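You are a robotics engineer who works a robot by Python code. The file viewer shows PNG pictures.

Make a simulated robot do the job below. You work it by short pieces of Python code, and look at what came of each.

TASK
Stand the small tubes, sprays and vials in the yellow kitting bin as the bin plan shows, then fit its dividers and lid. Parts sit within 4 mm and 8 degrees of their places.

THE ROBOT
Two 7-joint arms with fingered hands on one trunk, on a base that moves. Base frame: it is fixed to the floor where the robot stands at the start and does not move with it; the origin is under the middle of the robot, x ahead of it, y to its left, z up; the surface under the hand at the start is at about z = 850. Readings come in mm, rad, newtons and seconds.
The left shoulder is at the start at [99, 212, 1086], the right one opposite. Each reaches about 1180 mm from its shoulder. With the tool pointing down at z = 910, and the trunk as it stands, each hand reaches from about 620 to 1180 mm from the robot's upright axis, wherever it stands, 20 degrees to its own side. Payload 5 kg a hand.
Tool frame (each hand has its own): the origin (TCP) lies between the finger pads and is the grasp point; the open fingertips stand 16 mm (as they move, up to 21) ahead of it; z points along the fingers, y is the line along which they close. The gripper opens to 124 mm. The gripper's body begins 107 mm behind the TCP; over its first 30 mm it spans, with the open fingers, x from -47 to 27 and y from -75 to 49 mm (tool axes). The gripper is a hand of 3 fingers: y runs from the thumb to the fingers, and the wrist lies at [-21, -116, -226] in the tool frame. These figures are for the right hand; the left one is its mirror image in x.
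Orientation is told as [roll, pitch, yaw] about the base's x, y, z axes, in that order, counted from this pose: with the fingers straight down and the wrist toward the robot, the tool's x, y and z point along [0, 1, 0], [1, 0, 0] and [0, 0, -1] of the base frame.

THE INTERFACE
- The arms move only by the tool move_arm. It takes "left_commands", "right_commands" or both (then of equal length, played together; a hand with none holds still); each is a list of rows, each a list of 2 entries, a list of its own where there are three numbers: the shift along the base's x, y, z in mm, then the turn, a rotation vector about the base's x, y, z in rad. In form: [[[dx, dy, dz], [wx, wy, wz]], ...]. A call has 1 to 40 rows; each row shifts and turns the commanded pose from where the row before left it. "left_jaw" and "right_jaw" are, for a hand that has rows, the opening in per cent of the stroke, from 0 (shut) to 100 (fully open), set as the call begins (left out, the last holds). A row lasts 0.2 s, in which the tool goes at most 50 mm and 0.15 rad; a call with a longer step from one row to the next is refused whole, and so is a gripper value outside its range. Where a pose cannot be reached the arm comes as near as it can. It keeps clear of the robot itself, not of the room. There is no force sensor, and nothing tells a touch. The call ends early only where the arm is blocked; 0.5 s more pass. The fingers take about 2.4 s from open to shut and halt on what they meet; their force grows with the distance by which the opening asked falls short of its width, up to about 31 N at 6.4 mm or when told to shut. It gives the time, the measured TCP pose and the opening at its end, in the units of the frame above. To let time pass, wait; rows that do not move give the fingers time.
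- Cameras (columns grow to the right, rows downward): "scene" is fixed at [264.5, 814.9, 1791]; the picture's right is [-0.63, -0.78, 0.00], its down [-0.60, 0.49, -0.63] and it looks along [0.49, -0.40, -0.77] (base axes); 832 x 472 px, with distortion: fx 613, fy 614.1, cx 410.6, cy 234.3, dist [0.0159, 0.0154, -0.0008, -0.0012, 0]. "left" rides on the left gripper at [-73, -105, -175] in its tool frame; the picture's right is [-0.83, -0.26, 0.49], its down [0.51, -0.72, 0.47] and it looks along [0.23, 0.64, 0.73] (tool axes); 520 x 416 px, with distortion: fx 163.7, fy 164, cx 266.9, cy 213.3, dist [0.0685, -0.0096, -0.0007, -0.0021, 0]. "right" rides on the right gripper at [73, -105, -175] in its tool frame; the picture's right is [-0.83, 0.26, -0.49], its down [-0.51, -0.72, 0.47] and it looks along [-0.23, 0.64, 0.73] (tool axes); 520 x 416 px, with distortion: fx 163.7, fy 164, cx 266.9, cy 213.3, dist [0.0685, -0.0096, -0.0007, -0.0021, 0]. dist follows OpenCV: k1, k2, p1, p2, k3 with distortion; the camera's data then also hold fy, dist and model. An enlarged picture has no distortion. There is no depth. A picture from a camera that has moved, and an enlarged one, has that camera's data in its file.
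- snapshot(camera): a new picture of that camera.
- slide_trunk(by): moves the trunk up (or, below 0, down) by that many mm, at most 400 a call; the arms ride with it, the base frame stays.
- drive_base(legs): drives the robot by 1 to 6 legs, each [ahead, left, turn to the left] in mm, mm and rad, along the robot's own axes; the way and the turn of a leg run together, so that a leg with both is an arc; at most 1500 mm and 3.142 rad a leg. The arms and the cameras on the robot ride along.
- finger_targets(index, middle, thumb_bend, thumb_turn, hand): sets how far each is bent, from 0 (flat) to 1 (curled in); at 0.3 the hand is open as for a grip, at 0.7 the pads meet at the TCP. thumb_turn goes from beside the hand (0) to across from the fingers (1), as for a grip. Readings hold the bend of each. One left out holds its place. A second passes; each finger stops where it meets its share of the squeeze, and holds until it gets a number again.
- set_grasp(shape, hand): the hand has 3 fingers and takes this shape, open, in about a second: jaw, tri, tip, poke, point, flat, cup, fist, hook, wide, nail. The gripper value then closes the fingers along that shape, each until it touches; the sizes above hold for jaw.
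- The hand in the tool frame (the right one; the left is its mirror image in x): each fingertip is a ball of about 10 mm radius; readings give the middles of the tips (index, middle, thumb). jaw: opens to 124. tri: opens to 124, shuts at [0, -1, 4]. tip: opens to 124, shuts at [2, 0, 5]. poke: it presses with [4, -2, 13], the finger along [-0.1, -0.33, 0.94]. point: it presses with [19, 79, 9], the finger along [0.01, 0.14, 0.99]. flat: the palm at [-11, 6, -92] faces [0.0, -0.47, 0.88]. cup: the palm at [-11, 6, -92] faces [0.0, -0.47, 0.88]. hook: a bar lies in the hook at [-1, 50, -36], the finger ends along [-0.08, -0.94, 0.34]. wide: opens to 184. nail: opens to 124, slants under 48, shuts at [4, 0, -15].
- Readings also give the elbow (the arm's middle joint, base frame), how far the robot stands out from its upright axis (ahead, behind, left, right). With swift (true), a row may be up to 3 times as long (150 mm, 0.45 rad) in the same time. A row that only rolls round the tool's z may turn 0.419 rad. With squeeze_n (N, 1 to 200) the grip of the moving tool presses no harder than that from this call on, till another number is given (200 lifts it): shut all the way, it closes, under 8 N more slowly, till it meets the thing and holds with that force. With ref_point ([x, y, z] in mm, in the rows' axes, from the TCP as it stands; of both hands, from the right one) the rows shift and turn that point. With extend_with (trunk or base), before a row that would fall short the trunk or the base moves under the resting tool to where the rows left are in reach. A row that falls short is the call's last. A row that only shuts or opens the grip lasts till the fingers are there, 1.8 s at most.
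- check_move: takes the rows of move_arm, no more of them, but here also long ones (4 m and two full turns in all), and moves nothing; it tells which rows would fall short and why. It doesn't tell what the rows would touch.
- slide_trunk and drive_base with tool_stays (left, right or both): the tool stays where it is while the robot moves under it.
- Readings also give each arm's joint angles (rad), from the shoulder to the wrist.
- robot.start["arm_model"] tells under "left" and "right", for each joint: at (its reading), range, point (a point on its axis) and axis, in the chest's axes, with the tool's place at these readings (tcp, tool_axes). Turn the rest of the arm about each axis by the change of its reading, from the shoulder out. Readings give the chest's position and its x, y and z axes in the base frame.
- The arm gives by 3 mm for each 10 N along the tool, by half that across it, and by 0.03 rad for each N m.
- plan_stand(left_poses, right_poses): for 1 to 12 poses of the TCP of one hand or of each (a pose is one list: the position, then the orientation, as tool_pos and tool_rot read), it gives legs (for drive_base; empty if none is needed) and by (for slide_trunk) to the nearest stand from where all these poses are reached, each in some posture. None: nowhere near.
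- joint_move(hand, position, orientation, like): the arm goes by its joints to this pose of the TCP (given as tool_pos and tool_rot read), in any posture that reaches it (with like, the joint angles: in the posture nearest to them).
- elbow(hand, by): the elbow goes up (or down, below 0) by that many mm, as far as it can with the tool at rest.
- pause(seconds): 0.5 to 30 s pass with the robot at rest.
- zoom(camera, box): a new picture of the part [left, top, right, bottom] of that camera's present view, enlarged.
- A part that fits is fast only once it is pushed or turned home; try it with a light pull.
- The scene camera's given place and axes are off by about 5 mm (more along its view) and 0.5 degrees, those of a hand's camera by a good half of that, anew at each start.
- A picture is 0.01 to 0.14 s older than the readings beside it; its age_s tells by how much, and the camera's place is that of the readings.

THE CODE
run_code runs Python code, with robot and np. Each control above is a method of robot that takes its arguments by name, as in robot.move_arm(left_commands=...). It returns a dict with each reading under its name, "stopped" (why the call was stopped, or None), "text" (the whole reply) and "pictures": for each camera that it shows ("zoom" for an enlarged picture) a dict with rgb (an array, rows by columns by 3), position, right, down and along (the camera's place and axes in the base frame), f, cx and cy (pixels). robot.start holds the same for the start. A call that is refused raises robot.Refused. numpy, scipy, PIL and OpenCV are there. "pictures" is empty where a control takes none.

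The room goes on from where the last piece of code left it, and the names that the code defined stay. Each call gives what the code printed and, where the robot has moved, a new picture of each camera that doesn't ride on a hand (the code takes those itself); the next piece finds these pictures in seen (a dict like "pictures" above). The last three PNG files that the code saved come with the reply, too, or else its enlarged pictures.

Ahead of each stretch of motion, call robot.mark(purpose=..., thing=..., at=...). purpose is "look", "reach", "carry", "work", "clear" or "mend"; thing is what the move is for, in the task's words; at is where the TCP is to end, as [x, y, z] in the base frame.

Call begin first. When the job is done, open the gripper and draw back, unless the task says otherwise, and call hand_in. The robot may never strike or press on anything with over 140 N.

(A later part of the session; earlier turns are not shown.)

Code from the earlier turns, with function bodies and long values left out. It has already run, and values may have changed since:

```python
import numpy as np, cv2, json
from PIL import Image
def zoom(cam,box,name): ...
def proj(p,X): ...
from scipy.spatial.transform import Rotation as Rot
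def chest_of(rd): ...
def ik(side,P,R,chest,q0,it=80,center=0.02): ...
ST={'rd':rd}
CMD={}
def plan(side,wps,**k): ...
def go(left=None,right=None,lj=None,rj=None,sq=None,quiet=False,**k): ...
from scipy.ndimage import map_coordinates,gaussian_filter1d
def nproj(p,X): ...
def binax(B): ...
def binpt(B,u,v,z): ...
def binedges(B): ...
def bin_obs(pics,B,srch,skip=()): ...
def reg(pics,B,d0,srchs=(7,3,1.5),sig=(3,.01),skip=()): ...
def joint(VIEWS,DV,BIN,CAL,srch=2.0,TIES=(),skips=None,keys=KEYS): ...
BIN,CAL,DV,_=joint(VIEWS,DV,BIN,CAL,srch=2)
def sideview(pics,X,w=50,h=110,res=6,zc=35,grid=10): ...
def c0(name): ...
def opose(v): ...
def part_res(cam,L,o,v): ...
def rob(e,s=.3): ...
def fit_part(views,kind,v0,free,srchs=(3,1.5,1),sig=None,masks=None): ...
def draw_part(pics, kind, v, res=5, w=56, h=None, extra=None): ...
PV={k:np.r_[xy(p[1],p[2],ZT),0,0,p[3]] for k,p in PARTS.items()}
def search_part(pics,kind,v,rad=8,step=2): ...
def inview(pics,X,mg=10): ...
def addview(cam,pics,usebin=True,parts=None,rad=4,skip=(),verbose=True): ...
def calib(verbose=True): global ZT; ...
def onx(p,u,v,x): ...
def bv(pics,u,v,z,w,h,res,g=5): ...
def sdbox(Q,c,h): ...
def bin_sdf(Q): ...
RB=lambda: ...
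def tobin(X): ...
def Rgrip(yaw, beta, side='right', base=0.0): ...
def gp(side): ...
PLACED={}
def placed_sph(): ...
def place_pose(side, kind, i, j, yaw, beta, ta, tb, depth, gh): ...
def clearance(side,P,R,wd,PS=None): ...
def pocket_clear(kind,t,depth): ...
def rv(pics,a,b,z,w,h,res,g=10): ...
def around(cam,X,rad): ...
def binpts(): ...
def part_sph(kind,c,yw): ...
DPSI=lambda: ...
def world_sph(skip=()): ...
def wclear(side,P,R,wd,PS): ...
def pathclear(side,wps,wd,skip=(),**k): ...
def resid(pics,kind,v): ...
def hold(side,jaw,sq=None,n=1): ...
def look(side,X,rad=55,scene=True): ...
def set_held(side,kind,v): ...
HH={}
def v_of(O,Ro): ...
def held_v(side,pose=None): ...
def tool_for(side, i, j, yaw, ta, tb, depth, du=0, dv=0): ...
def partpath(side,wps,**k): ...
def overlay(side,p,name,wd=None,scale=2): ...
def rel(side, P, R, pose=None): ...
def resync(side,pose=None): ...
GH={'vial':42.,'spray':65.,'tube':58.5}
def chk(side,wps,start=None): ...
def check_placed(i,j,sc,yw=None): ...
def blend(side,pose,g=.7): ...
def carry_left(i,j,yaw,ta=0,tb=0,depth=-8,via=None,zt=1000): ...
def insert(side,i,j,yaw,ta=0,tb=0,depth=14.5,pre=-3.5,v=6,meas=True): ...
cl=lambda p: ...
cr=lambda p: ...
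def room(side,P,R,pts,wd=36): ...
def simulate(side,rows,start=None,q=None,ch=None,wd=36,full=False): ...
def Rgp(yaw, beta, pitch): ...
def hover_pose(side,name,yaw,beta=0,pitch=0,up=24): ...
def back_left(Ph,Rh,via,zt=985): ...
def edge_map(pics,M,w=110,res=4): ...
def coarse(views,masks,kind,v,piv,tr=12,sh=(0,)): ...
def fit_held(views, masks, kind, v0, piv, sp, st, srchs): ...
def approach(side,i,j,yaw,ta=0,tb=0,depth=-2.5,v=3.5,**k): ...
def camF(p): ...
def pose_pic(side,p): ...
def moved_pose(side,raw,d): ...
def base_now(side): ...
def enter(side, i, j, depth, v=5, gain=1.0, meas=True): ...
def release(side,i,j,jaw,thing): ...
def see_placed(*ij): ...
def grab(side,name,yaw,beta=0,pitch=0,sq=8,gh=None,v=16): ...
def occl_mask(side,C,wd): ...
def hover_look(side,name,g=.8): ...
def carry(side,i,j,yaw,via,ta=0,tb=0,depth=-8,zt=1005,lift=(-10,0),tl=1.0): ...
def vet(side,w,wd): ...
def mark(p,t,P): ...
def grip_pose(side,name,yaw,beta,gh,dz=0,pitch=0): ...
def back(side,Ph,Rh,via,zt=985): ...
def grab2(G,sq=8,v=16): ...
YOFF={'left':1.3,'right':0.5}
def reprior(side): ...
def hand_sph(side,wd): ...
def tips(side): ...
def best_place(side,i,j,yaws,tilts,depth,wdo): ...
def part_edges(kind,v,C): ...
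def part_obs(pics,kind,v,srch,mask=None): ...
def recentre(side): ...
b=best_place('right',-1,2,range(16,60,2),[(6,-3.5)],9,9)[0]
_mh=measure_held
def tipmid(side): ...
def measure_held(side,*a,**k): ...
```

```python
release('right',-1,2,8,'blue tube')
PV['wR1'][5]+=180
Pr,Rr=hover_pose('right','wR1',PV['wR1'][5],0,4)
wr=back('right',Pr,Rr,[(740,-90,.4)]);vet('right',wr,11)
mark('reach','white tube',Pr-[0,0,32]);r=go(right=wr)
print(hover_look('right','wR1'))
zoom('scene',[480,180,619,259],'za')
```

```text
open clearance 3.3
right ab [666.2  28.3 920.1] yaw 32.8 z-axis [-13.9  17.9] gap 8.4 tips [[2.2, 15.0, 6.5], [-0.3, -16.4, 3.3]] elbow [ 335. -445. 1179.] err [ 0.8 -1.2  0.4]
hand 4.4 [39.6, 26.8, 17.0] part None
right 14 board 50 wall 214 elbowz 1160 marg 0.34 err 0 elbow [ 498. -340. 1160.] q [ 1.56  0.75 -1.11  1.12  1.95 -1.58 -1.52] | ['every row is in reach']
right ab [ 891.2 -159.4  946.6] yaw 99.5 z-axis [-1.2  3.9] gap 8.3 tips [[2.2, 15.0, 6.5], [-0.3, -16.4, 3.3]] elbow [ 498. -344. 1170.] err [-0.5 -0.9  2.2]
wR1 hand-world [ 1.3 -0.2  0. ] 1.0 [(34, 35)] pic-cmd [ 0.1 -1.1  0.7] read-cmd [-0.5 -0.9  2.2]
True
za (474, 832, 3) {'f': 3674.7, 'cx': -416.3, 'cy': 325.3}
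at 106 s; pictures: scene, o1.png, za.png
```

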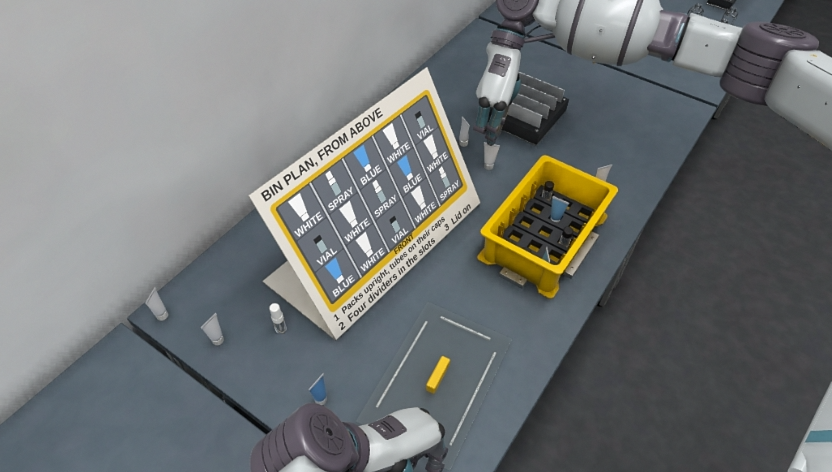

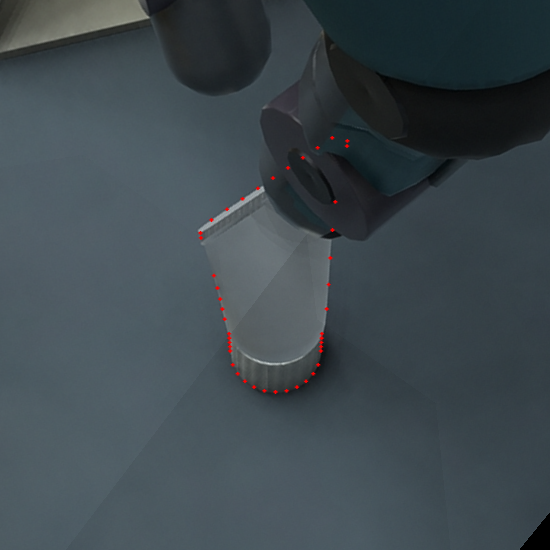

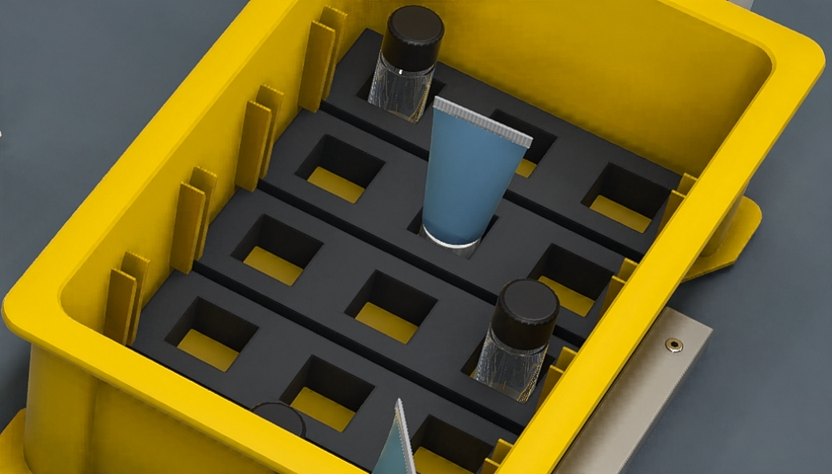

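```python
see_placed((-1,2))
h=HH['left'];P,R=CMD['left'];O,Ro=opose(PV['sL0']);h.update(O=R.T@(O-P),R=R.T@Ro)
measure_held('left',False,sp=1.2,st=.03,srchs=(2,1.2,.8),usescene=False)
print(best_place('left',-1,-2,range(-60,-16,2),[(3,3),(4.5,3),(4.5,4.5),(6,4),(6,6)],9,20))
```

```text
(-1, 2) tube offset [ 1.1 -1.4  0. ] 36 [(18, 19)]
moved [ 1.5 -4.7 -0. ] [-3.5 -3.1] 0.1 [(20, 24)] sd [0.23 0.48 0.99] | base [-83.7 538.6 849.5] tilt [-2.2  2.6]
in hand: base [17.3  3.4 66.6] grip [-2.   0.7  4.7]
[(3.1, -42, 3, 3), (3.4, -38, 4.5, 3), (4.4, -40, 4.5, 4.5), (4.6, -36, 6, 4), (5.7, -40, 6, 6)]
at 106 s; pictures: o2.png, o1.png
```

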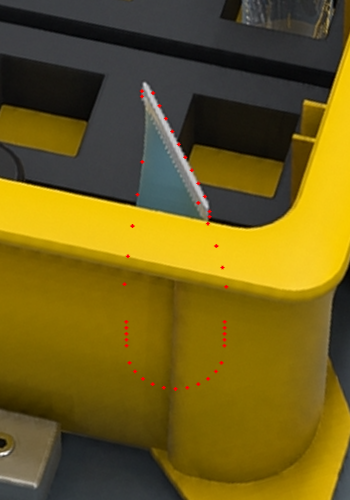

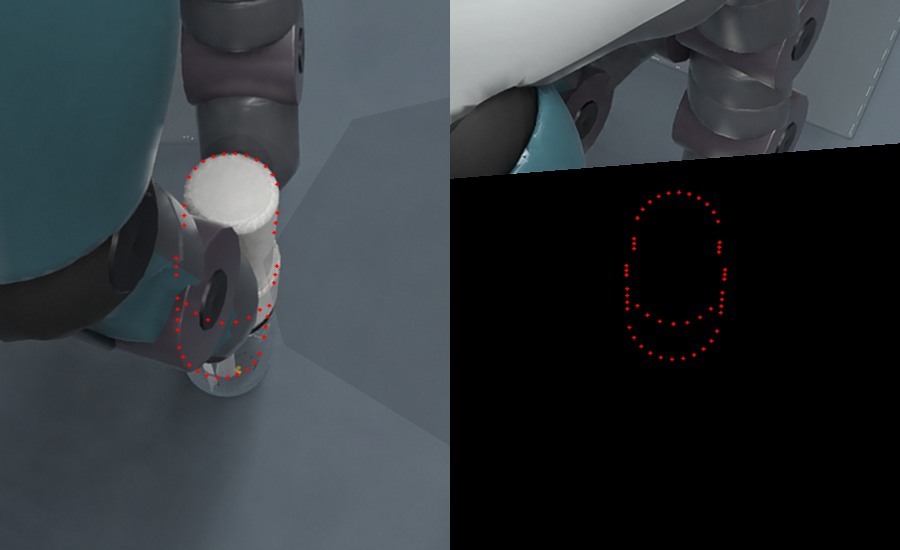

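```python
def find_edges(pics,X,Tn,Out,srch,pol=None,tl=1.0):
    if len(X)==0:return np.zeros((0,6))
    uvs=np.stack([proj(p,X) for p in pics]);h,w=pics[0]['rgb'].shape[:2]
    m=np.minimum(np.minimum(uvs[...,0],w-1-uvs[...,0]),np.minimum(uvs[...,1],h-1-uvs[...,1]));k=m.argmax(0);res=[]
    for i in range(len(X)):
        p=pics[k[i]];uv=uvs[k[i],i];dep=(X[i]-p['position'])@p['along']
        if dep<20: continue
        sc=p['f']/np.linalg.norm(X[i]-p['position'])
        if m[k[i],i]<srch*sc+6: continue
        e=proj(p,[X[i]+Tn[i]*tl,X[i]+Out[i]]);tv=e[0]-uv;t=tv/np.linalg.norm(tv);n=np.array([-t[1],t[0]])
        if n@(e[1]-uv)<0:n=-n
        if np.linalg.norm(tv)<.8*sc*tl:tv=t*.8*sc*tl
        L=max(3,srch*sc);s=np.arange(-L-3,L+3.01,0.25)
        G=uv+s[None,:,None]*n+np.linspace(-1,1,5)[:,None,None]*tv
        if 'lg' not in p or p['lg'] is None: p['lg']=np.sqrt(np.asarray(p['rgb'],np.float32))
        pr=cv2.remap(p['lg'],G[...,0].astype(np.float32),G[...,1].astype(np.float32),cv2.INTER_LINEAR).mean(0)
        g=gaussian_filter1d(pr,3,axis=0,order=1)*4
        outer=pol is not None and isinstance(pol[i],str)
        gm=np.linalg.norm(g,axis=1) if pol is None or pol[i] is None or outer else g@pol[i]
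        gm=gm[12:-12];j=gm.argmax()
        if outer:
            c=[a for a in range(1,len(gm)-1) if gm[a]>=gm[a-1] and gm[a]>gm[a+1] and gm[a]>max(.13,.2*gm.max())]
            if not c:continue
            j=c[-1]
        if j==0 or j==len(gm)-1 or gm[j]<0.06: continue
        dd=0.5*(gm[j-1]-gm[j+1])/(gm[j-1]-2*gm[j]+gm[j+1]-1e-12)
        o=uv+(s[12+j]+dd*.25)*n
        res.append((i,(o[0]-p['cx'])/p['f'],(o[1]-p['cy'])/p['f'],n[0],n[1],gm[j]))
    return np.array(res).reshape(-1,6)
def part_obs(pics,kind,v,srch,mask=None):
    L,T,N,tag=part_edges(kind,v,pics[0]['position']);O,R=opose(v);X=L@R.T+O
    if mask is not None: k=mask(X,L,tag);L,T,N,tag,X=L[k],T[k],N[k],tag[k],X[k]
    W_=np.array([-.2,-.2,-1.2])
    pol=[W_ if (kind=='tube' or (kind=='spray' and l[2]>32)) else (-W_ if t==4 else ('outer' if l[2]<30 else None)) for t,l in zip(tag,L)]
    o=find_edges(pics,X,T@R.T,N@R.T,srch,pol);o=o[o[:,5]>.1];i=o[:,0].astype(int);return L[i],o,tag[i]
_co=coarse
def coarse(views,masks,kind,v,piv,tr=12,sh=(0,)):
    return _co(views,masks,kind,v,piv,tr,sh) if kind=='tube' else v
h=HH['left'];h.pop('mid');h.update(O=R.T@(O-P),R=R.T@Ro)
measure_held('left',False,sp=1.2,st=.03,srchs=(2.5,1.5,.8),usescene=False)
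print(best_place('left',-1,-2,range(-60,-16,2),[(3,3),(4.5,3),(4.5,4.5),(6,4),(6,6)],9,20))
```

```text
moved [0. 0. 0.] [0. 0.] 0.0 [(26, 29)] sd [0.19 0.39 0.96] | base [-86.  543.3 849.1] tilt [-0.2 -1.7]
in hand: base [14.8 -1.1 67.7] grip [-2.   0.8  4.9]
[(3.1, -44, 3, 3), (4.1, -42, 4.5, 3), (4.6, -44, 4.5, 4.5), (5.2, -40, 6, 4), (6.3, -44, 6, 6)]
at 106 s; pictures: o1.png
```

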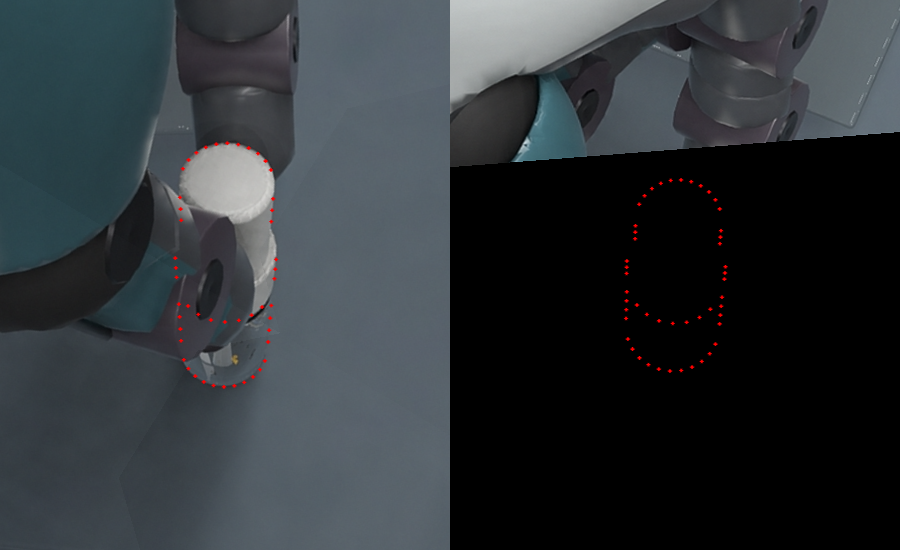

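```python
w=carry('left',-1,-2,-43,[(690,200,.4)],4.5,4.5,depth=-14,zt=1012,lift=(10,-10));vet('left',w,17)
```

```text
hand 13.9 [29.1, 17.2, 13.9] part 15.7
left 21 board 187 wall 408 elbowz 1122 marg 0.39 err 0 elbow [ 667.  464. 1122.] q [ 1.59  0.26 -1.49  1.9   0.81 -1.01  1.18] | ['every row is in reach']
at 106 s; pictures: scene
```

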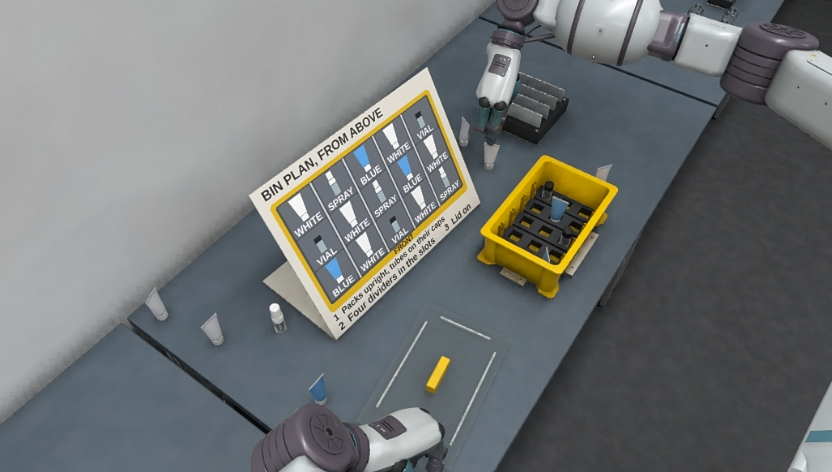

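```python
mark('carry','spray',w[-1][0]-[0,0,24])
r=go(left=w);v2,raw=measure_held('left',sp=.8,st=.03,srchs=(2,1.3,.8))
```

```text
left ab [ 667.6 -136.6  950.5] yaw -42.3 z-axis [-13.2 -16.1] gap 10.7 tips [[-2.9, 14.9, 5.1], [-1.3, -17.3, 3.0]] elbow [ 693.  459. 1206.] err [ 1.1 -3.4 -0.6]
reg 80 0.04 shift [-0.6 -0.4 -0.1] true-cmd [ 0.6 -2.6  0.6] [ 0.2  0.2 -0.1]
moved [0. 0. 0.] [0. 0.] 0.0 [(33, 33), (0, 0)] sd [0.24 0.21 0.64] | base [-40.9 -88.3 883.5] tilt [5.  3.5]
in hand: base [15.2 -2.  67.2] grip [-2.   0.8  4.6]
at 110 s; pictures: scene, o1.png
```

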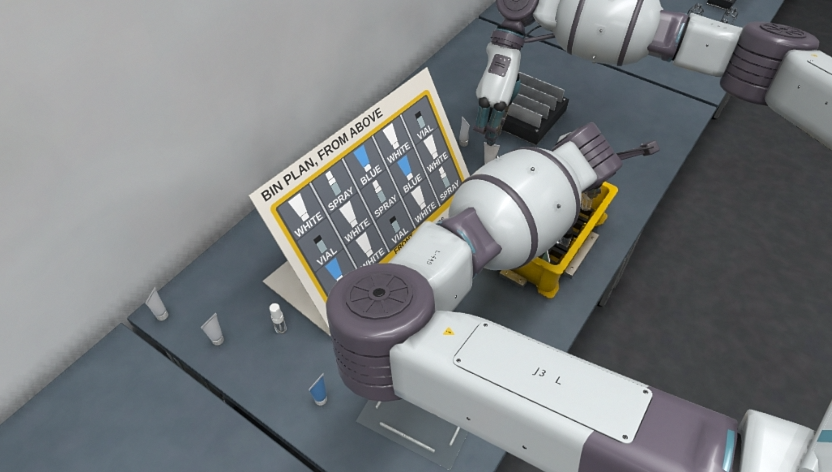

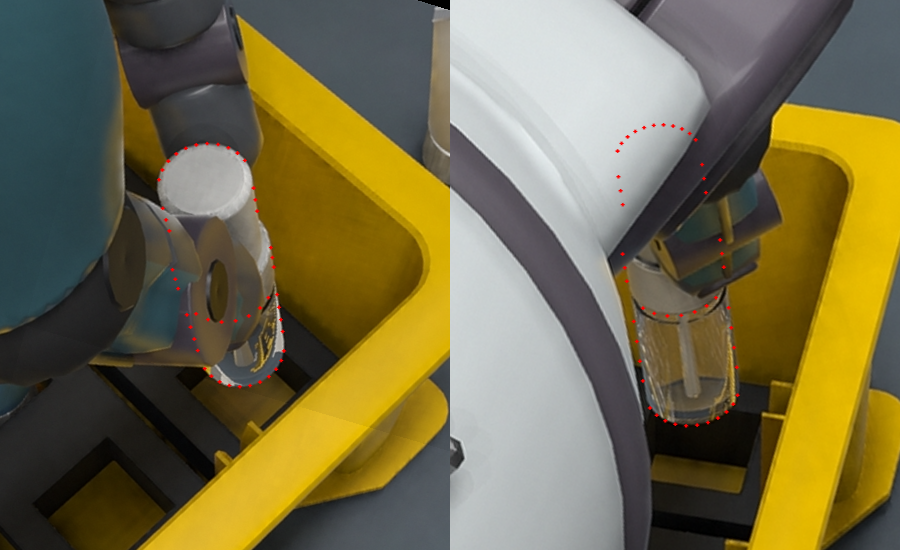

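```python
def coarse(views,masks,kind,v,piv,tr=12,sh=(0,)):
    return _co(views,masks,kind,v,piv,tr,sh) if kind=='tube' else v.copy()
print(best_place('left',-1,-2,[-46,-44,-42,-40,-38],[(5,3.5),(5,4.5)],9.5,21))
def lower(side,i,j,h=3.,v=5,**k):
    B,ax=base_now(side);resync(side,HH[side]['pose']);P,R=CMD[side]
    T=np.array([i*42,j*44,BIN['zf']])+ax*h/ax[2];go(**{side:[(P+RB()@(T-B),R,v)]});measure_held(side,sp=.4,st=.015,**k)
lower('left',-1,-2,3.2)
```

```text
[(3.8, -42, 5, 3.5), (4.4, -44, 5, 4.5)]
left ab [ 667.4 -136.3  937.1] yaw -42.3 z-axis [-13.2 -16.1] gap 10.7 tips [[-2.9, 14.9, 5.1], [-1.3, -17.3, 3.0]] elbow [ 690.  457. 1196.] err [ 1.1 -0.9 -3. ]
reg 75 0.03 shift [-0.8 -1.1 -0.2] true-cmd [ 0.2  0.8 -1.2] [ 0.1  0.  -0. ]
moved [-0.1  0.   0.1] [0. 0.] 0.0 [(33, 33), (0, 0)] sd [0.17 0.16 0.33] | base [-41.7 -86.9 870.7] tilt [5.1 3.4]
in hand: base [15.1 -2.1 67.2] grip [-2.   0.8  4.6]
at 112 s; pictures: scene, o1.png
```

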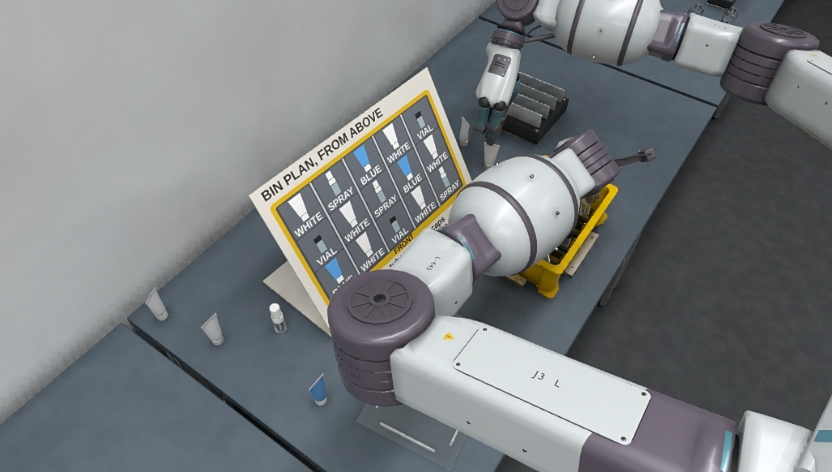

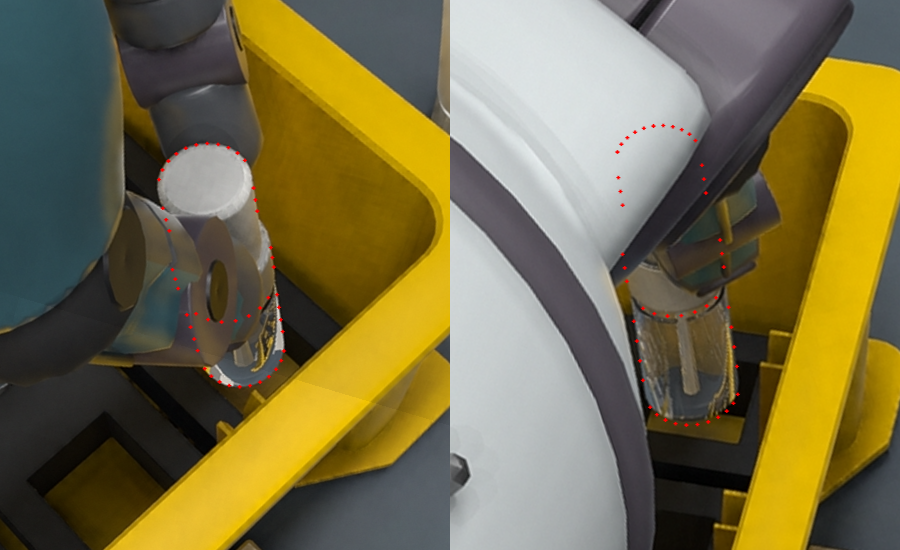

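```python
enter('left',-1,-2,10)
ch=chest_of(ST['rd']);PS=world_sph(['sL1'])
for bet in(0,10,15):
    s=''
    for yaw in(15,0,-15,-30,-45):
        P,R=grip_pose('left','sL1',yaw,bet,65);q,err,marg,pts=ik('left',P,R,ch,[1.9,.8,-1.5,1.5,1.7,-.9,-.3]);b,w_,_,_=room('left',P,R,pts,30)
        s+='%4d: b%3.0f p%3.0f m%.2f|'%(yaw,b,wclear('left',P,R,30,PS),marg.min())
    print(bet,s)
```

```text
left ab [ 664.9 -136.5  926. ] yaw -42.3 z-axis [-13.2 -16.1] gap 10.7 tips [[-2.9, 14.9, 5.1], [-1.3, -17.3, 3.0]] elbow [ 688.  457. 1190.] err [-0.8 -0.5 -0.8]
reg 65 0.02 shift [ 1.3  0.2 -0.4] true-cmd [-0.7  0.3  0.8] [0. 0. 0.]
moved [-0.1  0.   0. ] [-0.   0.1] 0.0 [(24, 24), (0, 0)] sd [0.33 0.2  0.33] | base [-43.3 -87.9 859.5] tilt [5.2 3.4]
in hand: base [15.1 -2.2 67.2] grip [-2.   0.8  4.5]
0   15: b 22 p 53 m0.73|   0: b 25 p 53 m0.80| -15: b 21 p 53 m0.83| -30: b 17 p 53 m0.89| -45: b  9 p 53 m0.97|
10   15: b 25 p 53 m0.77|   0: b 36 p 53 m0.81| -15: b 41 p 53 m0.88| -30: b 35 p 53 m0.97| -45: b 25 p 53 m1.08|
15   15: b 27 p 53 m0.76|   0: b 38 p 52 m0.82| -15: b 46 p 53 m0.90| -30: b 43 p 53 m1.02| -45: b 34 p 53 m1.03|
at 113 s; pictures: scene, o1.png
```

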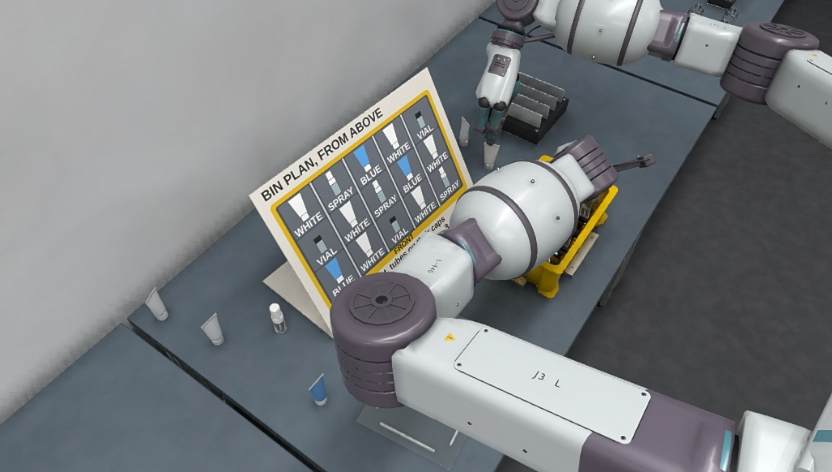

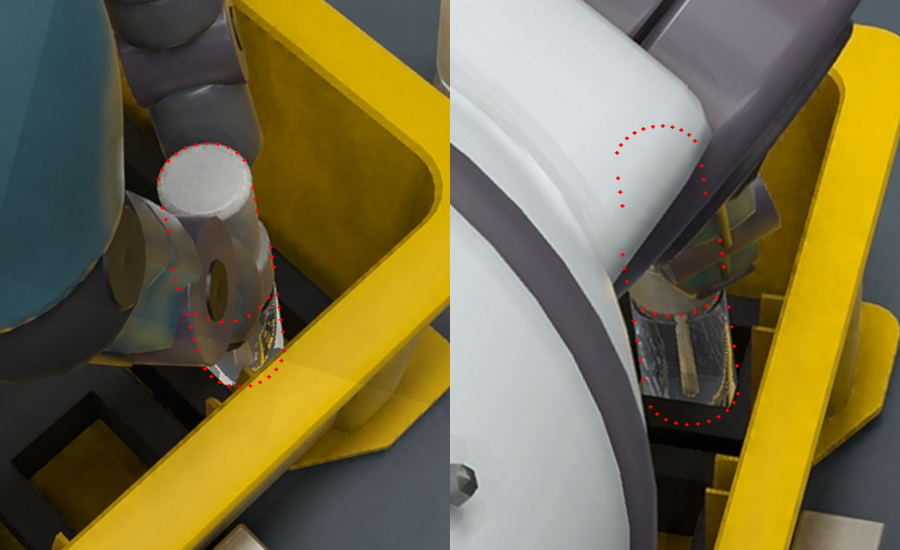

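```python
release('left',-1,-2,17.5,'spray')
Pl,Rl=hover_pose('left','sL1',-15,8)
wl=back('left',Pl,Rl,[(700,60,.1),(820,400,.7)],zt=990);vet('left',wl,22)
```

```text
open clearance 3.2
left ab [ 664.9 -136.3  926.3] yaw -42.3 z-axis [-13.2 -16.1] gap 19.8 tips [[-2.1, 20.5, 5.9], [-1.2, -22.3, 4.0]] elbow [ 688.  457. 1190.] err [-0.7 -0.3 -0.5]
hand 7.5 [39.4, 26.7, 17.2] part None
left 20 board 21 wall 191 elbowz 1188 marg 0.34 err 0 elbow [ 539.  766. 1210.] q [ 1.66  0.98 -1.42  1.67  1.14 -0.88  0.67] | ['every row is in reach']
at 114 s; pictures: scene
```

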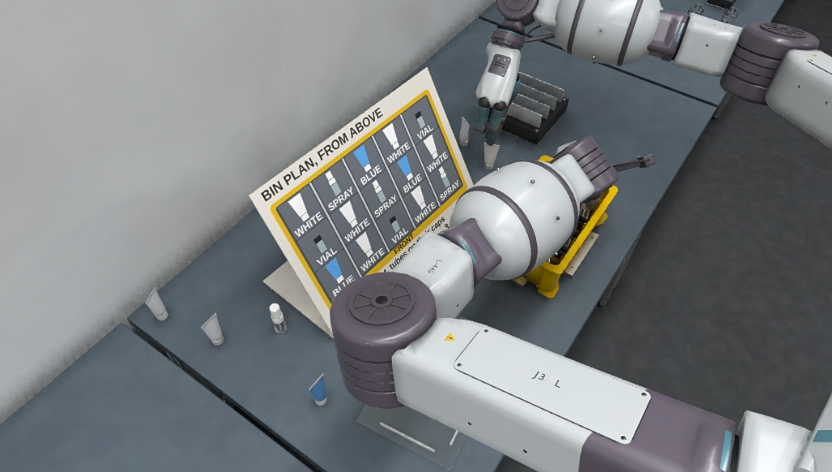

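```python
wl=back('left',Pl,Rl,[(700,60,.1),(830,415,.7),(930,425,.95)],zt=985);vet('left',wl,22)
mark('reach','spray',Pl-[0,0,30]);r=go(left=wl);print(hover_look('left','sL1'));see_placed((-1,-2))
```

```text
hand 7.5 [42.3, 26.7, 17.2] part None
left 20 board 31 wall 191 elbowz 1188 marg 0.34 err 0 elbow [ 539.  766. 1210.] q [ 1.66  0.98 -1.42  1.67  1.14 -0.88  0.67] | ['every row is in reach']
left ab [976.6 403.9 947.3] yaw -14.8 z-axis [-1.9 -7.7] gap 19.8 tips [[-2.1, 20.5, 5.9], [-0.5, -21.7, 4.3]] elbow [ 551.  761. 1277.] err [-0.   0.5 -1.3]
sL1 hand-world [-0.3  0.3  0. ] 0.0 [(37, 39)] pic-cmd [-0.6 -0.5  0.3] read-cmd [-0.   0.5 -1.3]
True
(-1, -2) spray offset [ 1.5 -0.8  0. ] 52 [(30, 32)]
at 119 s; pictures: scene, o1.png, o2.png
```

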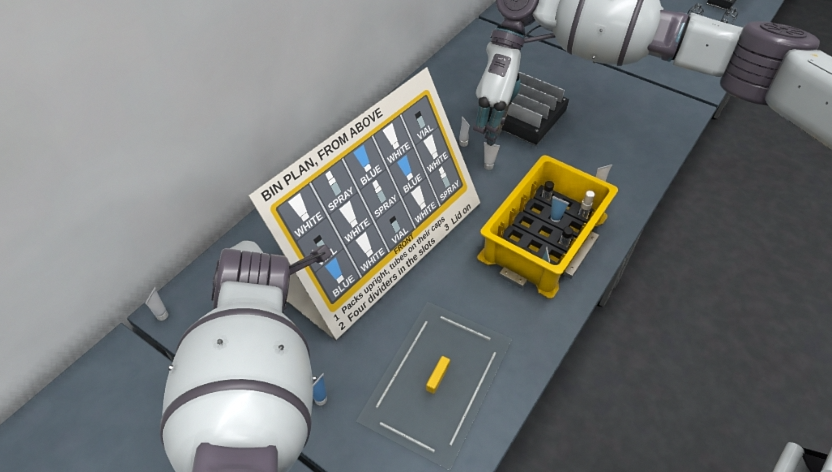

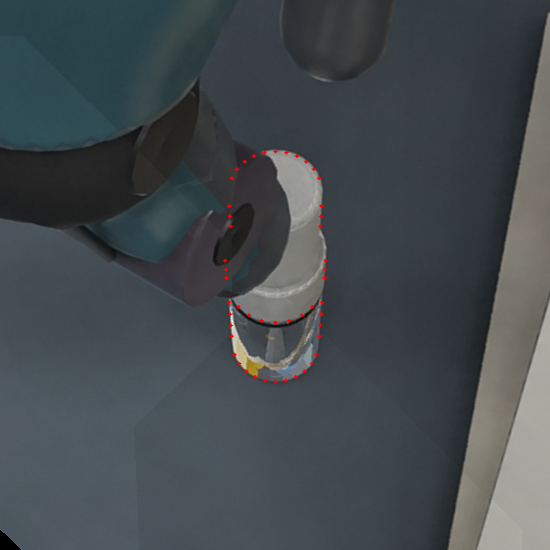

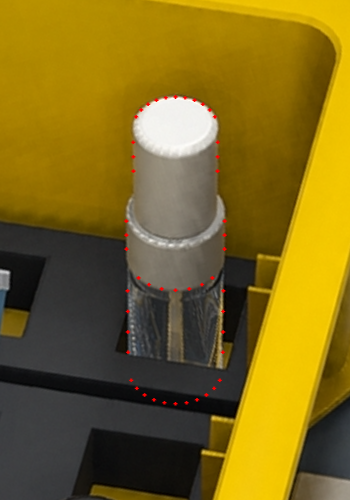

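```python
def gp(side): return np.array([1.3,-2.6,4.3]) if side=='right' else np.array([-1.6,-0.3,4.5])
grab2({'left':('sL1',-15,8,0),'right':('wR1',PV['wR1'][5],0,4)})
print(best_place('right',-1,-1,range(70,111,5),[(0,0)],14,12),best_place('right',1,-1,range(70,111,5),[(0,0)],14,12),best_place('left',1,1,range(-110,-69,5),[(0,0)],14,24))
```

```text
left ab [977.8 403.7 919.3] yaw -14.8 z-axis [-1.8 -7.7] gap 31.8 tips [[-2.6, 24.4, 5.4], [-0.1, -25.9, 4.3]] elbow [ 555.  762. 1268.] err [ 1.9 -0.3  0.5]
right ab [ 892.5 -156.7  913.7] yaw 99.9 z-axis [-1.2  3.9] gap 21.1 tips [[2.0, 19.6, 5.1], [-0.7, -21.0, 3.4]] elbow [ 501. -337. 1156.] err [1.1 0.3 1.2]
left ab [977.7 403.8 919.5] yaw -14.8 z-axis [-1.8 -7.7] gap 15.2 tips [[-3.0, 16.4, 5.9], [0.7, -16.2, 2.4]] elbow [ 557.  762. 1268.] err [ 1.9 -0.2  0.7]
right ab [ 892.3 -156.8  913.2] yaw 99.9 z-axis [-1.2  3.9] gap 5.6 tips [[3.3, 11.1, 4.3], [-0.5, -10.7, 2.8]] elbow [ 501. -337. 1156.] err [0.8 0.3 0.7]
moved [-0.7 -0.3 -0. ] [ 0.3 -0.6] 0.0 [(34, 37), (0, 0)] sd [0.41 0.19 1.06] | base [281.2 454.8 850.1] tilt [ 1.2 -0.6]
in hand: base [ 7.  -0.9 69. ] grip [-2.3  0.8  4.7]
moved [-1.1  2.2  1.1] [1.6 0.3] 0.4 [(34, 34), (35, 35)] sd [0.08 0.11 0.12] | base [ 189.2 -105.1  850.4] tilt [-0.6  1.2]
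in hand: base [ 1.4 -4.2 61.7] grip [2.4 1.3 3.5]
[(0.9, 110, 0, 0)] [(7.1, 85, 0, 0)] [(9.3, -85, 0, 0)]
at 122 s; pictures: scene, o1.png
```

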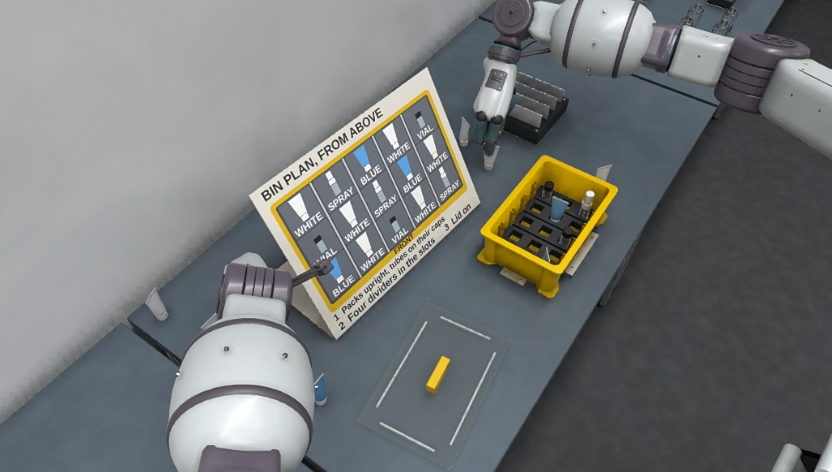

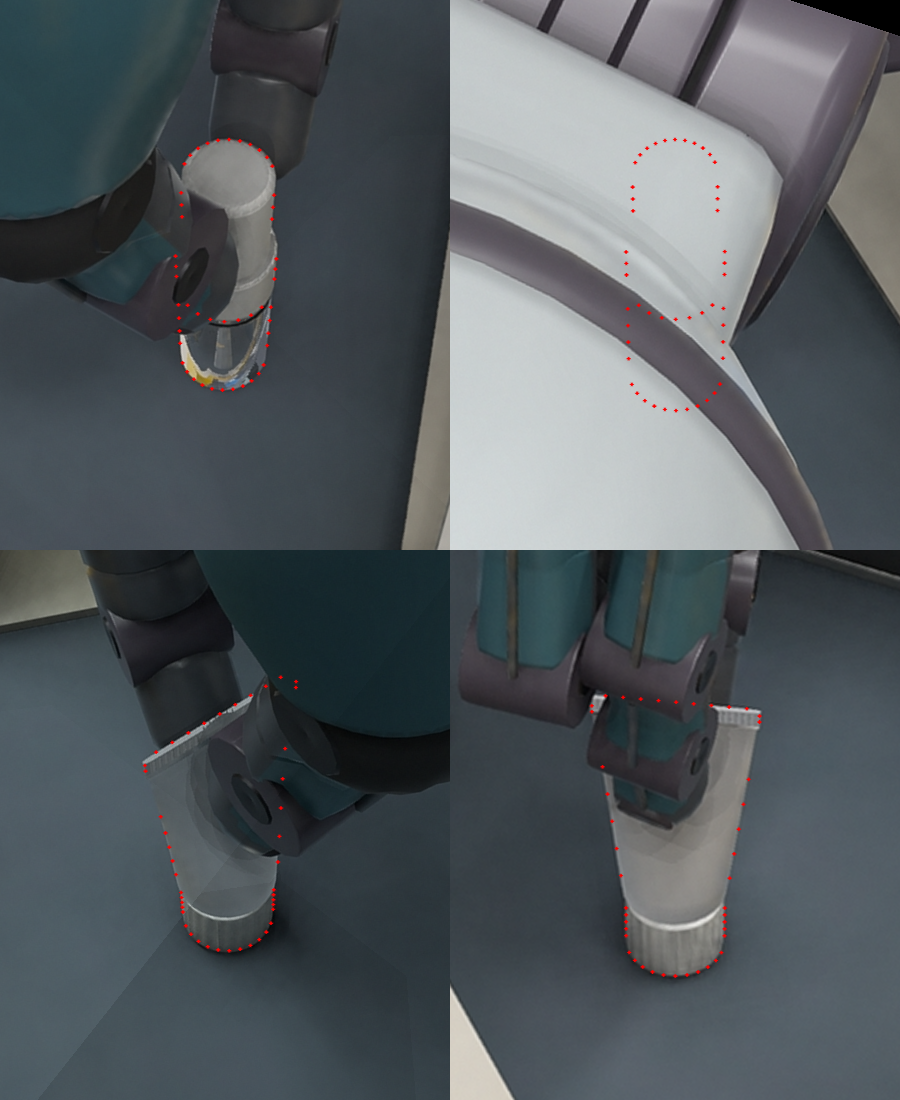

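```python
FULL={(1,2):('tube',-45),(1,1):('spray',0),(1,0):('tube',90),(1,-1):('tube',90),(0,1):('tube',90),(0,0):('spray',0),(0,-2):('tube',0),(-1,1):('tube',90),(-1,-1):('tube',90)}
keep=dict(PLACED)
for ij,(kind,_) in FULL.items():
    PLACED.clear();PLACED.update(keep);PLACED.update({k:v for k,v in FULL.items() if k!=ij});PS=world_sph(list(PV));s=''
    for side,ys in(('left',range(-115,16,5)),('right',range(-15,116,5))):
        for dep in(14,9):
            def pp(y):
                P,R,_,_=place_pose(side,kind,*ij,y,0,0,0,dep,GH[kind]);return P,R
            s+=' %s%d %s'%(side[0],dep,max((round(float(clearance(side,*pp(y),10 if kind=='tube' else 21,PS)[0]),1),y) for y in ys))
    print(ij,kind,s)
PLACED.clear();PLACED.update(keep)
```

```text
(1, 2) tube  l14 (-5.7, -40) l9 (-4.4, -30) r14 (-8.0, 40) r9 (-4.8, 40)
(1, 1) spray  l14 (6.6, -100) l9 (8.4, -100) r14 (6.1, 75) r9 (8.4, 75)
(1, 0) tube  l14 (3.3, -65) l9 (5.5, -105) r14 (1.1, 110) r9 (5.0, 110)
(1, -1) tube  l14 (8.2, -85) l9 (9.5, -85) r14 (7.4, 90) r9 (9.3, 85)
(0, 1) tube  l14 (8.1, -50) l9 (8.9, -55) r14 (8.6, 50) r9 (9.8, 55)
(0, 0) spray  l14 (10.5, -115) l9 (12.7, -60) r14 (10.9, 55) r9 (12.0, 60)
(0, -2) tube  l14 (1.9, -20) l9 (4.3, -15) r14 (3.2, 15) r9 (5.4, 15)
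(-1, 1) tube  l14 (5.6, -75) l9 (7.2, -75) r14 (5.2, 100) r9 (7.2, 100)
(-1, -1) tube  l14 (2.3, -65) l9 (5.2, -70) r14 (4.7, 105) r9 (7.0, 70)
at 122 s; pictures: none, as the robot has not moved
```

```python
def gp(side): return np.array([1.5,-1.2,4.3]) if side=='right' else np.array([-1.6,-0.3,4.5])
print([best_place('right',-1,-1,[y],[(0,0)],9,10)[0][:2] for y in range(60,121,10)])
print([best_place('right',-1,-1,[y],[(0,3)],10,10)[0][:2] for y in range(60,121,10)])
```

```text
[(-0.1, 60), (1.2, 70), (-0.5, 80), (-0.2, 90), (1.3, 100), (4.4, 110), (2.8, 120)]
[(0.1, 60), (4.0, 70), (2.4, 80), (2.7, 90), (4.2, 100), (6.0, 110), (2.2, 120)]
at 122 s; pictures: none, as the robot has not moved
```

```python
w=carry('right',-1,-1,106,[],0,3,depth=-14,zt=1005,lift=(-15,0));vet('right',w,4)
mark('carry','white tube',w[-1][0]-[0,0,24])
r=go(right=w);v2,raw=measure_held('right',sp=1,st=.05,srchs=(2.5,1.5,.8))
print([best_place('right',-1,-1,[y],[(0,3)],10,10)[0][:2] for y in range(90,121,5)])
```

```text
hand 16.2 [26.4, 17.9, 16.2] part 11.8
right 13 board 45 wall 213 elbowz 1157 marg 0.42 err 0 elbow [ 348. -440. 1177.] q [ 1.41  1.12 -1.15  1.9   2.   -1.38 -1.29] | ['every row is in reach']
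right ab [661.8 -95.7 943.4] yaw 106.7 z-axis [-2.5  1.8] gap 3.6 tips [[3.3, 11.1, 4.3], [-0.5, -10.7, 2.8]] elbow [ 352. -440. 1184.] err [ 0.7 -0.  -1.1]
reg 51 0.03 shift [-1.   0.7 -0.4] true-cmd [ 0.8 -0.  -0.6] [0.1 0.1 0.2]
moved [ 0.9 -1.8  0. ] [-1.  -1.2] -0.3 [(36, 36), (32, 32)] sd [0.07 0.1  0.14] | base [-40.4 -45.  882.1] tilt [-0.8  4.2]
in hand: base [ 1.1 -6.2 61.6] grip [2.6 0.8 3.6]
[(2.5, 90), (3.0, 95), (4.0, 100), (5.3, 105), (6.4, 110), (4.4, 115), (2.6, 120)]
at 125 s; pictures: scene, o1.png
```

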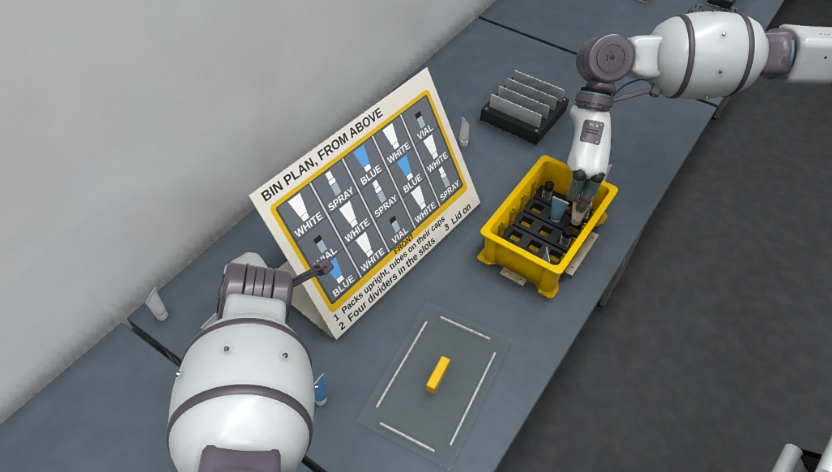

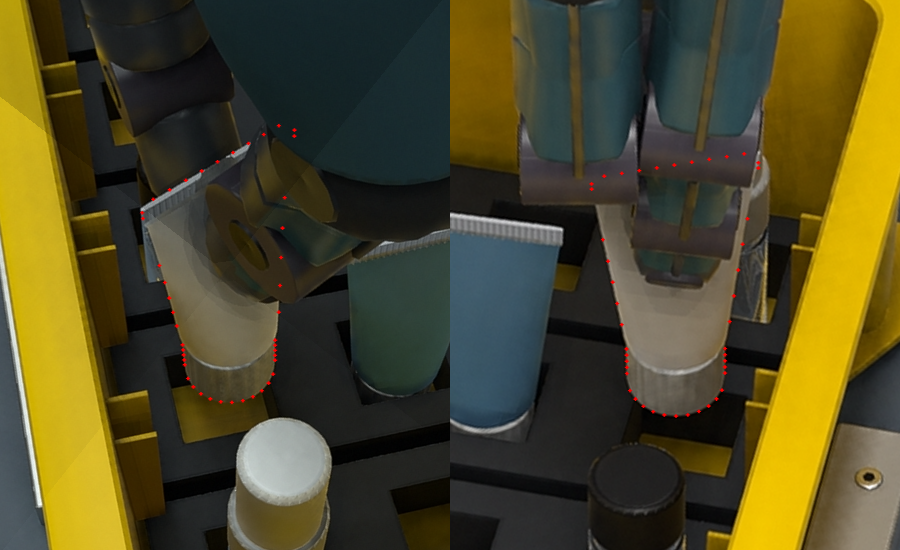

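```python
def seat(side,i,j,depth,h=3.2):
    lower(side,i,j,h);B,ax=base_now(side)
    if np.abs(B[:2]-[i*42,j*44]).max()>1.8 or B[2]<BIN['zf']+.8: print('off; stop');return False
    O0=HH[side]['O'].copy();enter(side,i,j,depth);B,ax=base_now(side)
    ok=abs(HH[side]['O'][2]-O0[2])<1.2 and B[2]<BIN['zf']-depth+2.5;print('seated',ok);return ok
seat('right',-1,-1,11)
```

```text
right ab [660.9 -94.2 933.6] yaw 106.6 z-axis [-2.6  2. ] gap 3.6 tips [[3.3, 11.1, 4.3], [-0.5, -10.7, 2.8]] elbow [ 346. -443. 1181.] err [ 0.8  0.2 -0. ]
reg 39 0.03 shift [ 0.1 -0.8 -0.5] true-cmd [-0.2  0.1 -0.5] [ 0.  -0.  -0.1]
moved [-0.1 -0.1  0.1] [0.  0.1] 0.2 [(36, 36), (30, 33)] sd [0.07 0.1  0.14] | base [-42.3 -43.7 871.5] tilt [-0.7  4.1]
in hand: base [ 1.2 -6.2 61.5] grip [2.6 0.7 3.4]
right ab [660.9 -95.2 918.7] yaw 106.8 z-axis [-2.4  1.9] gap 3.6 tips [[3.3, 11.1, 4.3], [-0.5, -10.7, 2.8]] elbow [ 350. -440. 1174.] err [ 0.6 -0.2 -0.6]
reg 51 0.1 shift [ 0.7  0.6 -0.8] true-cmd [ 0.5  0.5 -1.3] [0.1 0.3 0.2]
moved [-0.2 -0.9  0.2] [-0.6 -0.3] 1.0 [(24, 27), (16, 16)] sd [0.13 0.34 0.28] | base [-42.  -44.8 856.6] tilt [-0.6  4.7]
in hand: base [ 1.6 -7.  61.2] grip [3.  0.5 3.2]
seated True
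at 127 s; pictures: scene, o1.png
```

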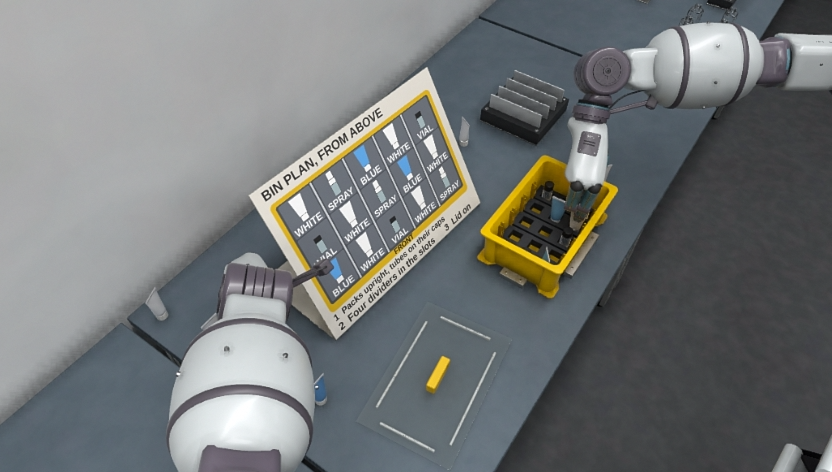

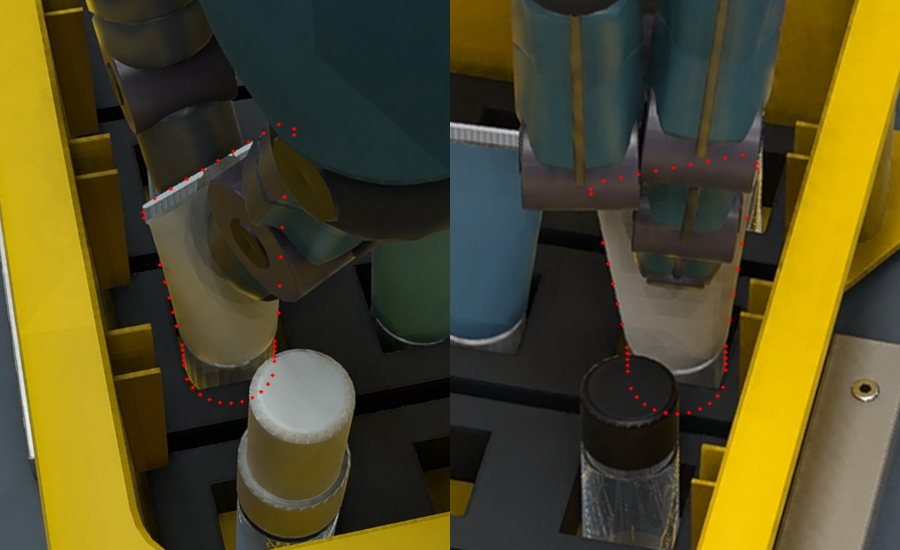

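```python
release('right',-1,-1,8,'white tube')
def both_rows(wl,wr):
    n=max(len(plan('left',wl)),len(plan('right',wr)));a,b=plan('left',wl,n=n),plan('right',wr,n=n)
    return a+[[[0,0,0],[0,0,0]]]*(n-len(a)),b+[[[0,0,0],[0,0,0]]]*(n-len(b))
def vet2(wl,wr):
    a,b=both_rows(wl,wr);(Pl_,Rl_),(Pr_,Rr_)=CMD['left'],CMD['right'];SL,SR=hand_sph('left',20),hand_sph('right',20);m=1e9
    for (p,r),(p2,r2) in zip(a,b):
        Pl_=Pl_+p;Rl_=Rot.from_rotvec(r).as_matrix()@Rl_;Pr_=Pr_+p2;Rr_=Rot.from_rotvec(r2).as_matrix()@Rr_
        A=Pl_+SL[:,:3]@Rl_.T;B=Pr_+SR[:,:3]@Rr_.T;m=min(m,(np.linalg.norm(A[:,None]-B[None],axis=2)-SL[:,3][:,None]-SR[:,3][None]).min())
    print('hands apart',round(m),robot.check_move(left_commands=a,right_commands=b)['text'].split('\n')[0])
Pr,Rr=hover_pose('right','wR2',PV['wR2'][5],0,4);wr=back('right',Pr,Rr,[(800,-190,.5)],zt=980);vet('right',wr,10)
wl=carry('left',1,1,-86,[(900,440,.1),(800,380,.4)],depth=-12,zt=1010,lift=(-15,20));vet('left',wl,17);vet2(wl,wr)
```

```text
open clearance 5.8
right ab [660.1 -96.  919.5] yaw 106.6 z-axis [-2.6  1.8] gap 9.8 tips [[2.7, 14.7, 5.1], [-0.2, -16.1, 2.3]] elbow [ 350. -440. 1174.] err [-0.3 -1.   0.2]
hand 4.0 [40.9, 26.6, 16.8] part None
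right 12 board 75 wall 209 elbowz 1157 marg 0.61 err 0 elbow [ 477. -359. 1157.] q [ 1.53  0.81 -1.08  1.17  1.76 -1.1  -0.85] | ['every row is in reach']
hand 18.3 [30.7, 20.8, 18.3] part 15.4
left 21 board 36 wall 190 elbowz 1154 marg 0.46 err 0 elbow [ 664.  542. 1154.] q [ 1.65  0.43 -1.43  1.73  1.53 -0.97 -0.15] | ['every row is in reach']
hands apart 172 every row is in reach
at 128 s; pictures: scene
```

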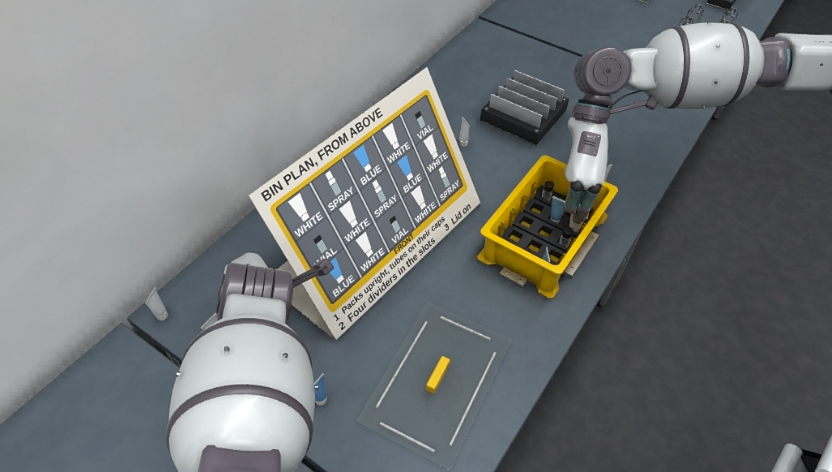

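```python
mark('carry','spray',wl[-1][0]-[0,0,24])
r=go(left=wl,right=wr);print(hover_look('right','wR2'));Image.open('o1.png').save('o2.png')
v2,raw=measure_held('left',sp=.8,st=.03,srchs=(2,1.3,.8))
```

```text
left ab [743.3  -9.7 948.7] yaw -85.5 z-axis [-8.3 -2.2] gap 14.4 tips [[-1.5, 15.8, 5.5], [-0.6, -15.4, 3.0]] elbow [ 682.  540. 1246.] err [-0.9 -0.9 -1.2]
right ab [ 976.3 -187.6  944.3] yaw 53.1 z-axis [1.7 3.2] gap 10.2 tips [[2.7, 14.7, 5.1], [-0.2, -16.1, 2.3]] elbow [ 482. -362. 1173.] err [-0.3  1.8 -0.1]
wR2 hand-world [0.2 0.3 0. ] 1.5 [(34, 34)] pic-cmd [ 0.4  1.6 -0.8] read-cmd [-0.3  1.8 -0.1]
True
reg 89 0.03 shift [-0.5  0.5 -0.8] true-cmd [-1.1  0.5  1. ] [-0.1  0.3 -0.1]
moved [-0.2 -1.  -0. ] [-0.3 -0. ] 0.0 [(35, 38), (38, 40)] sd [0.15 0.19 0.34] | base [ 40.3  43.5 881.6] tilt [0.3 0.3]
in hand: base [ 6.7  0.1 69.1] grip [-2.5  1.5  4.8]
at 133 s; pictures: scene, o2.png, o1.png
```

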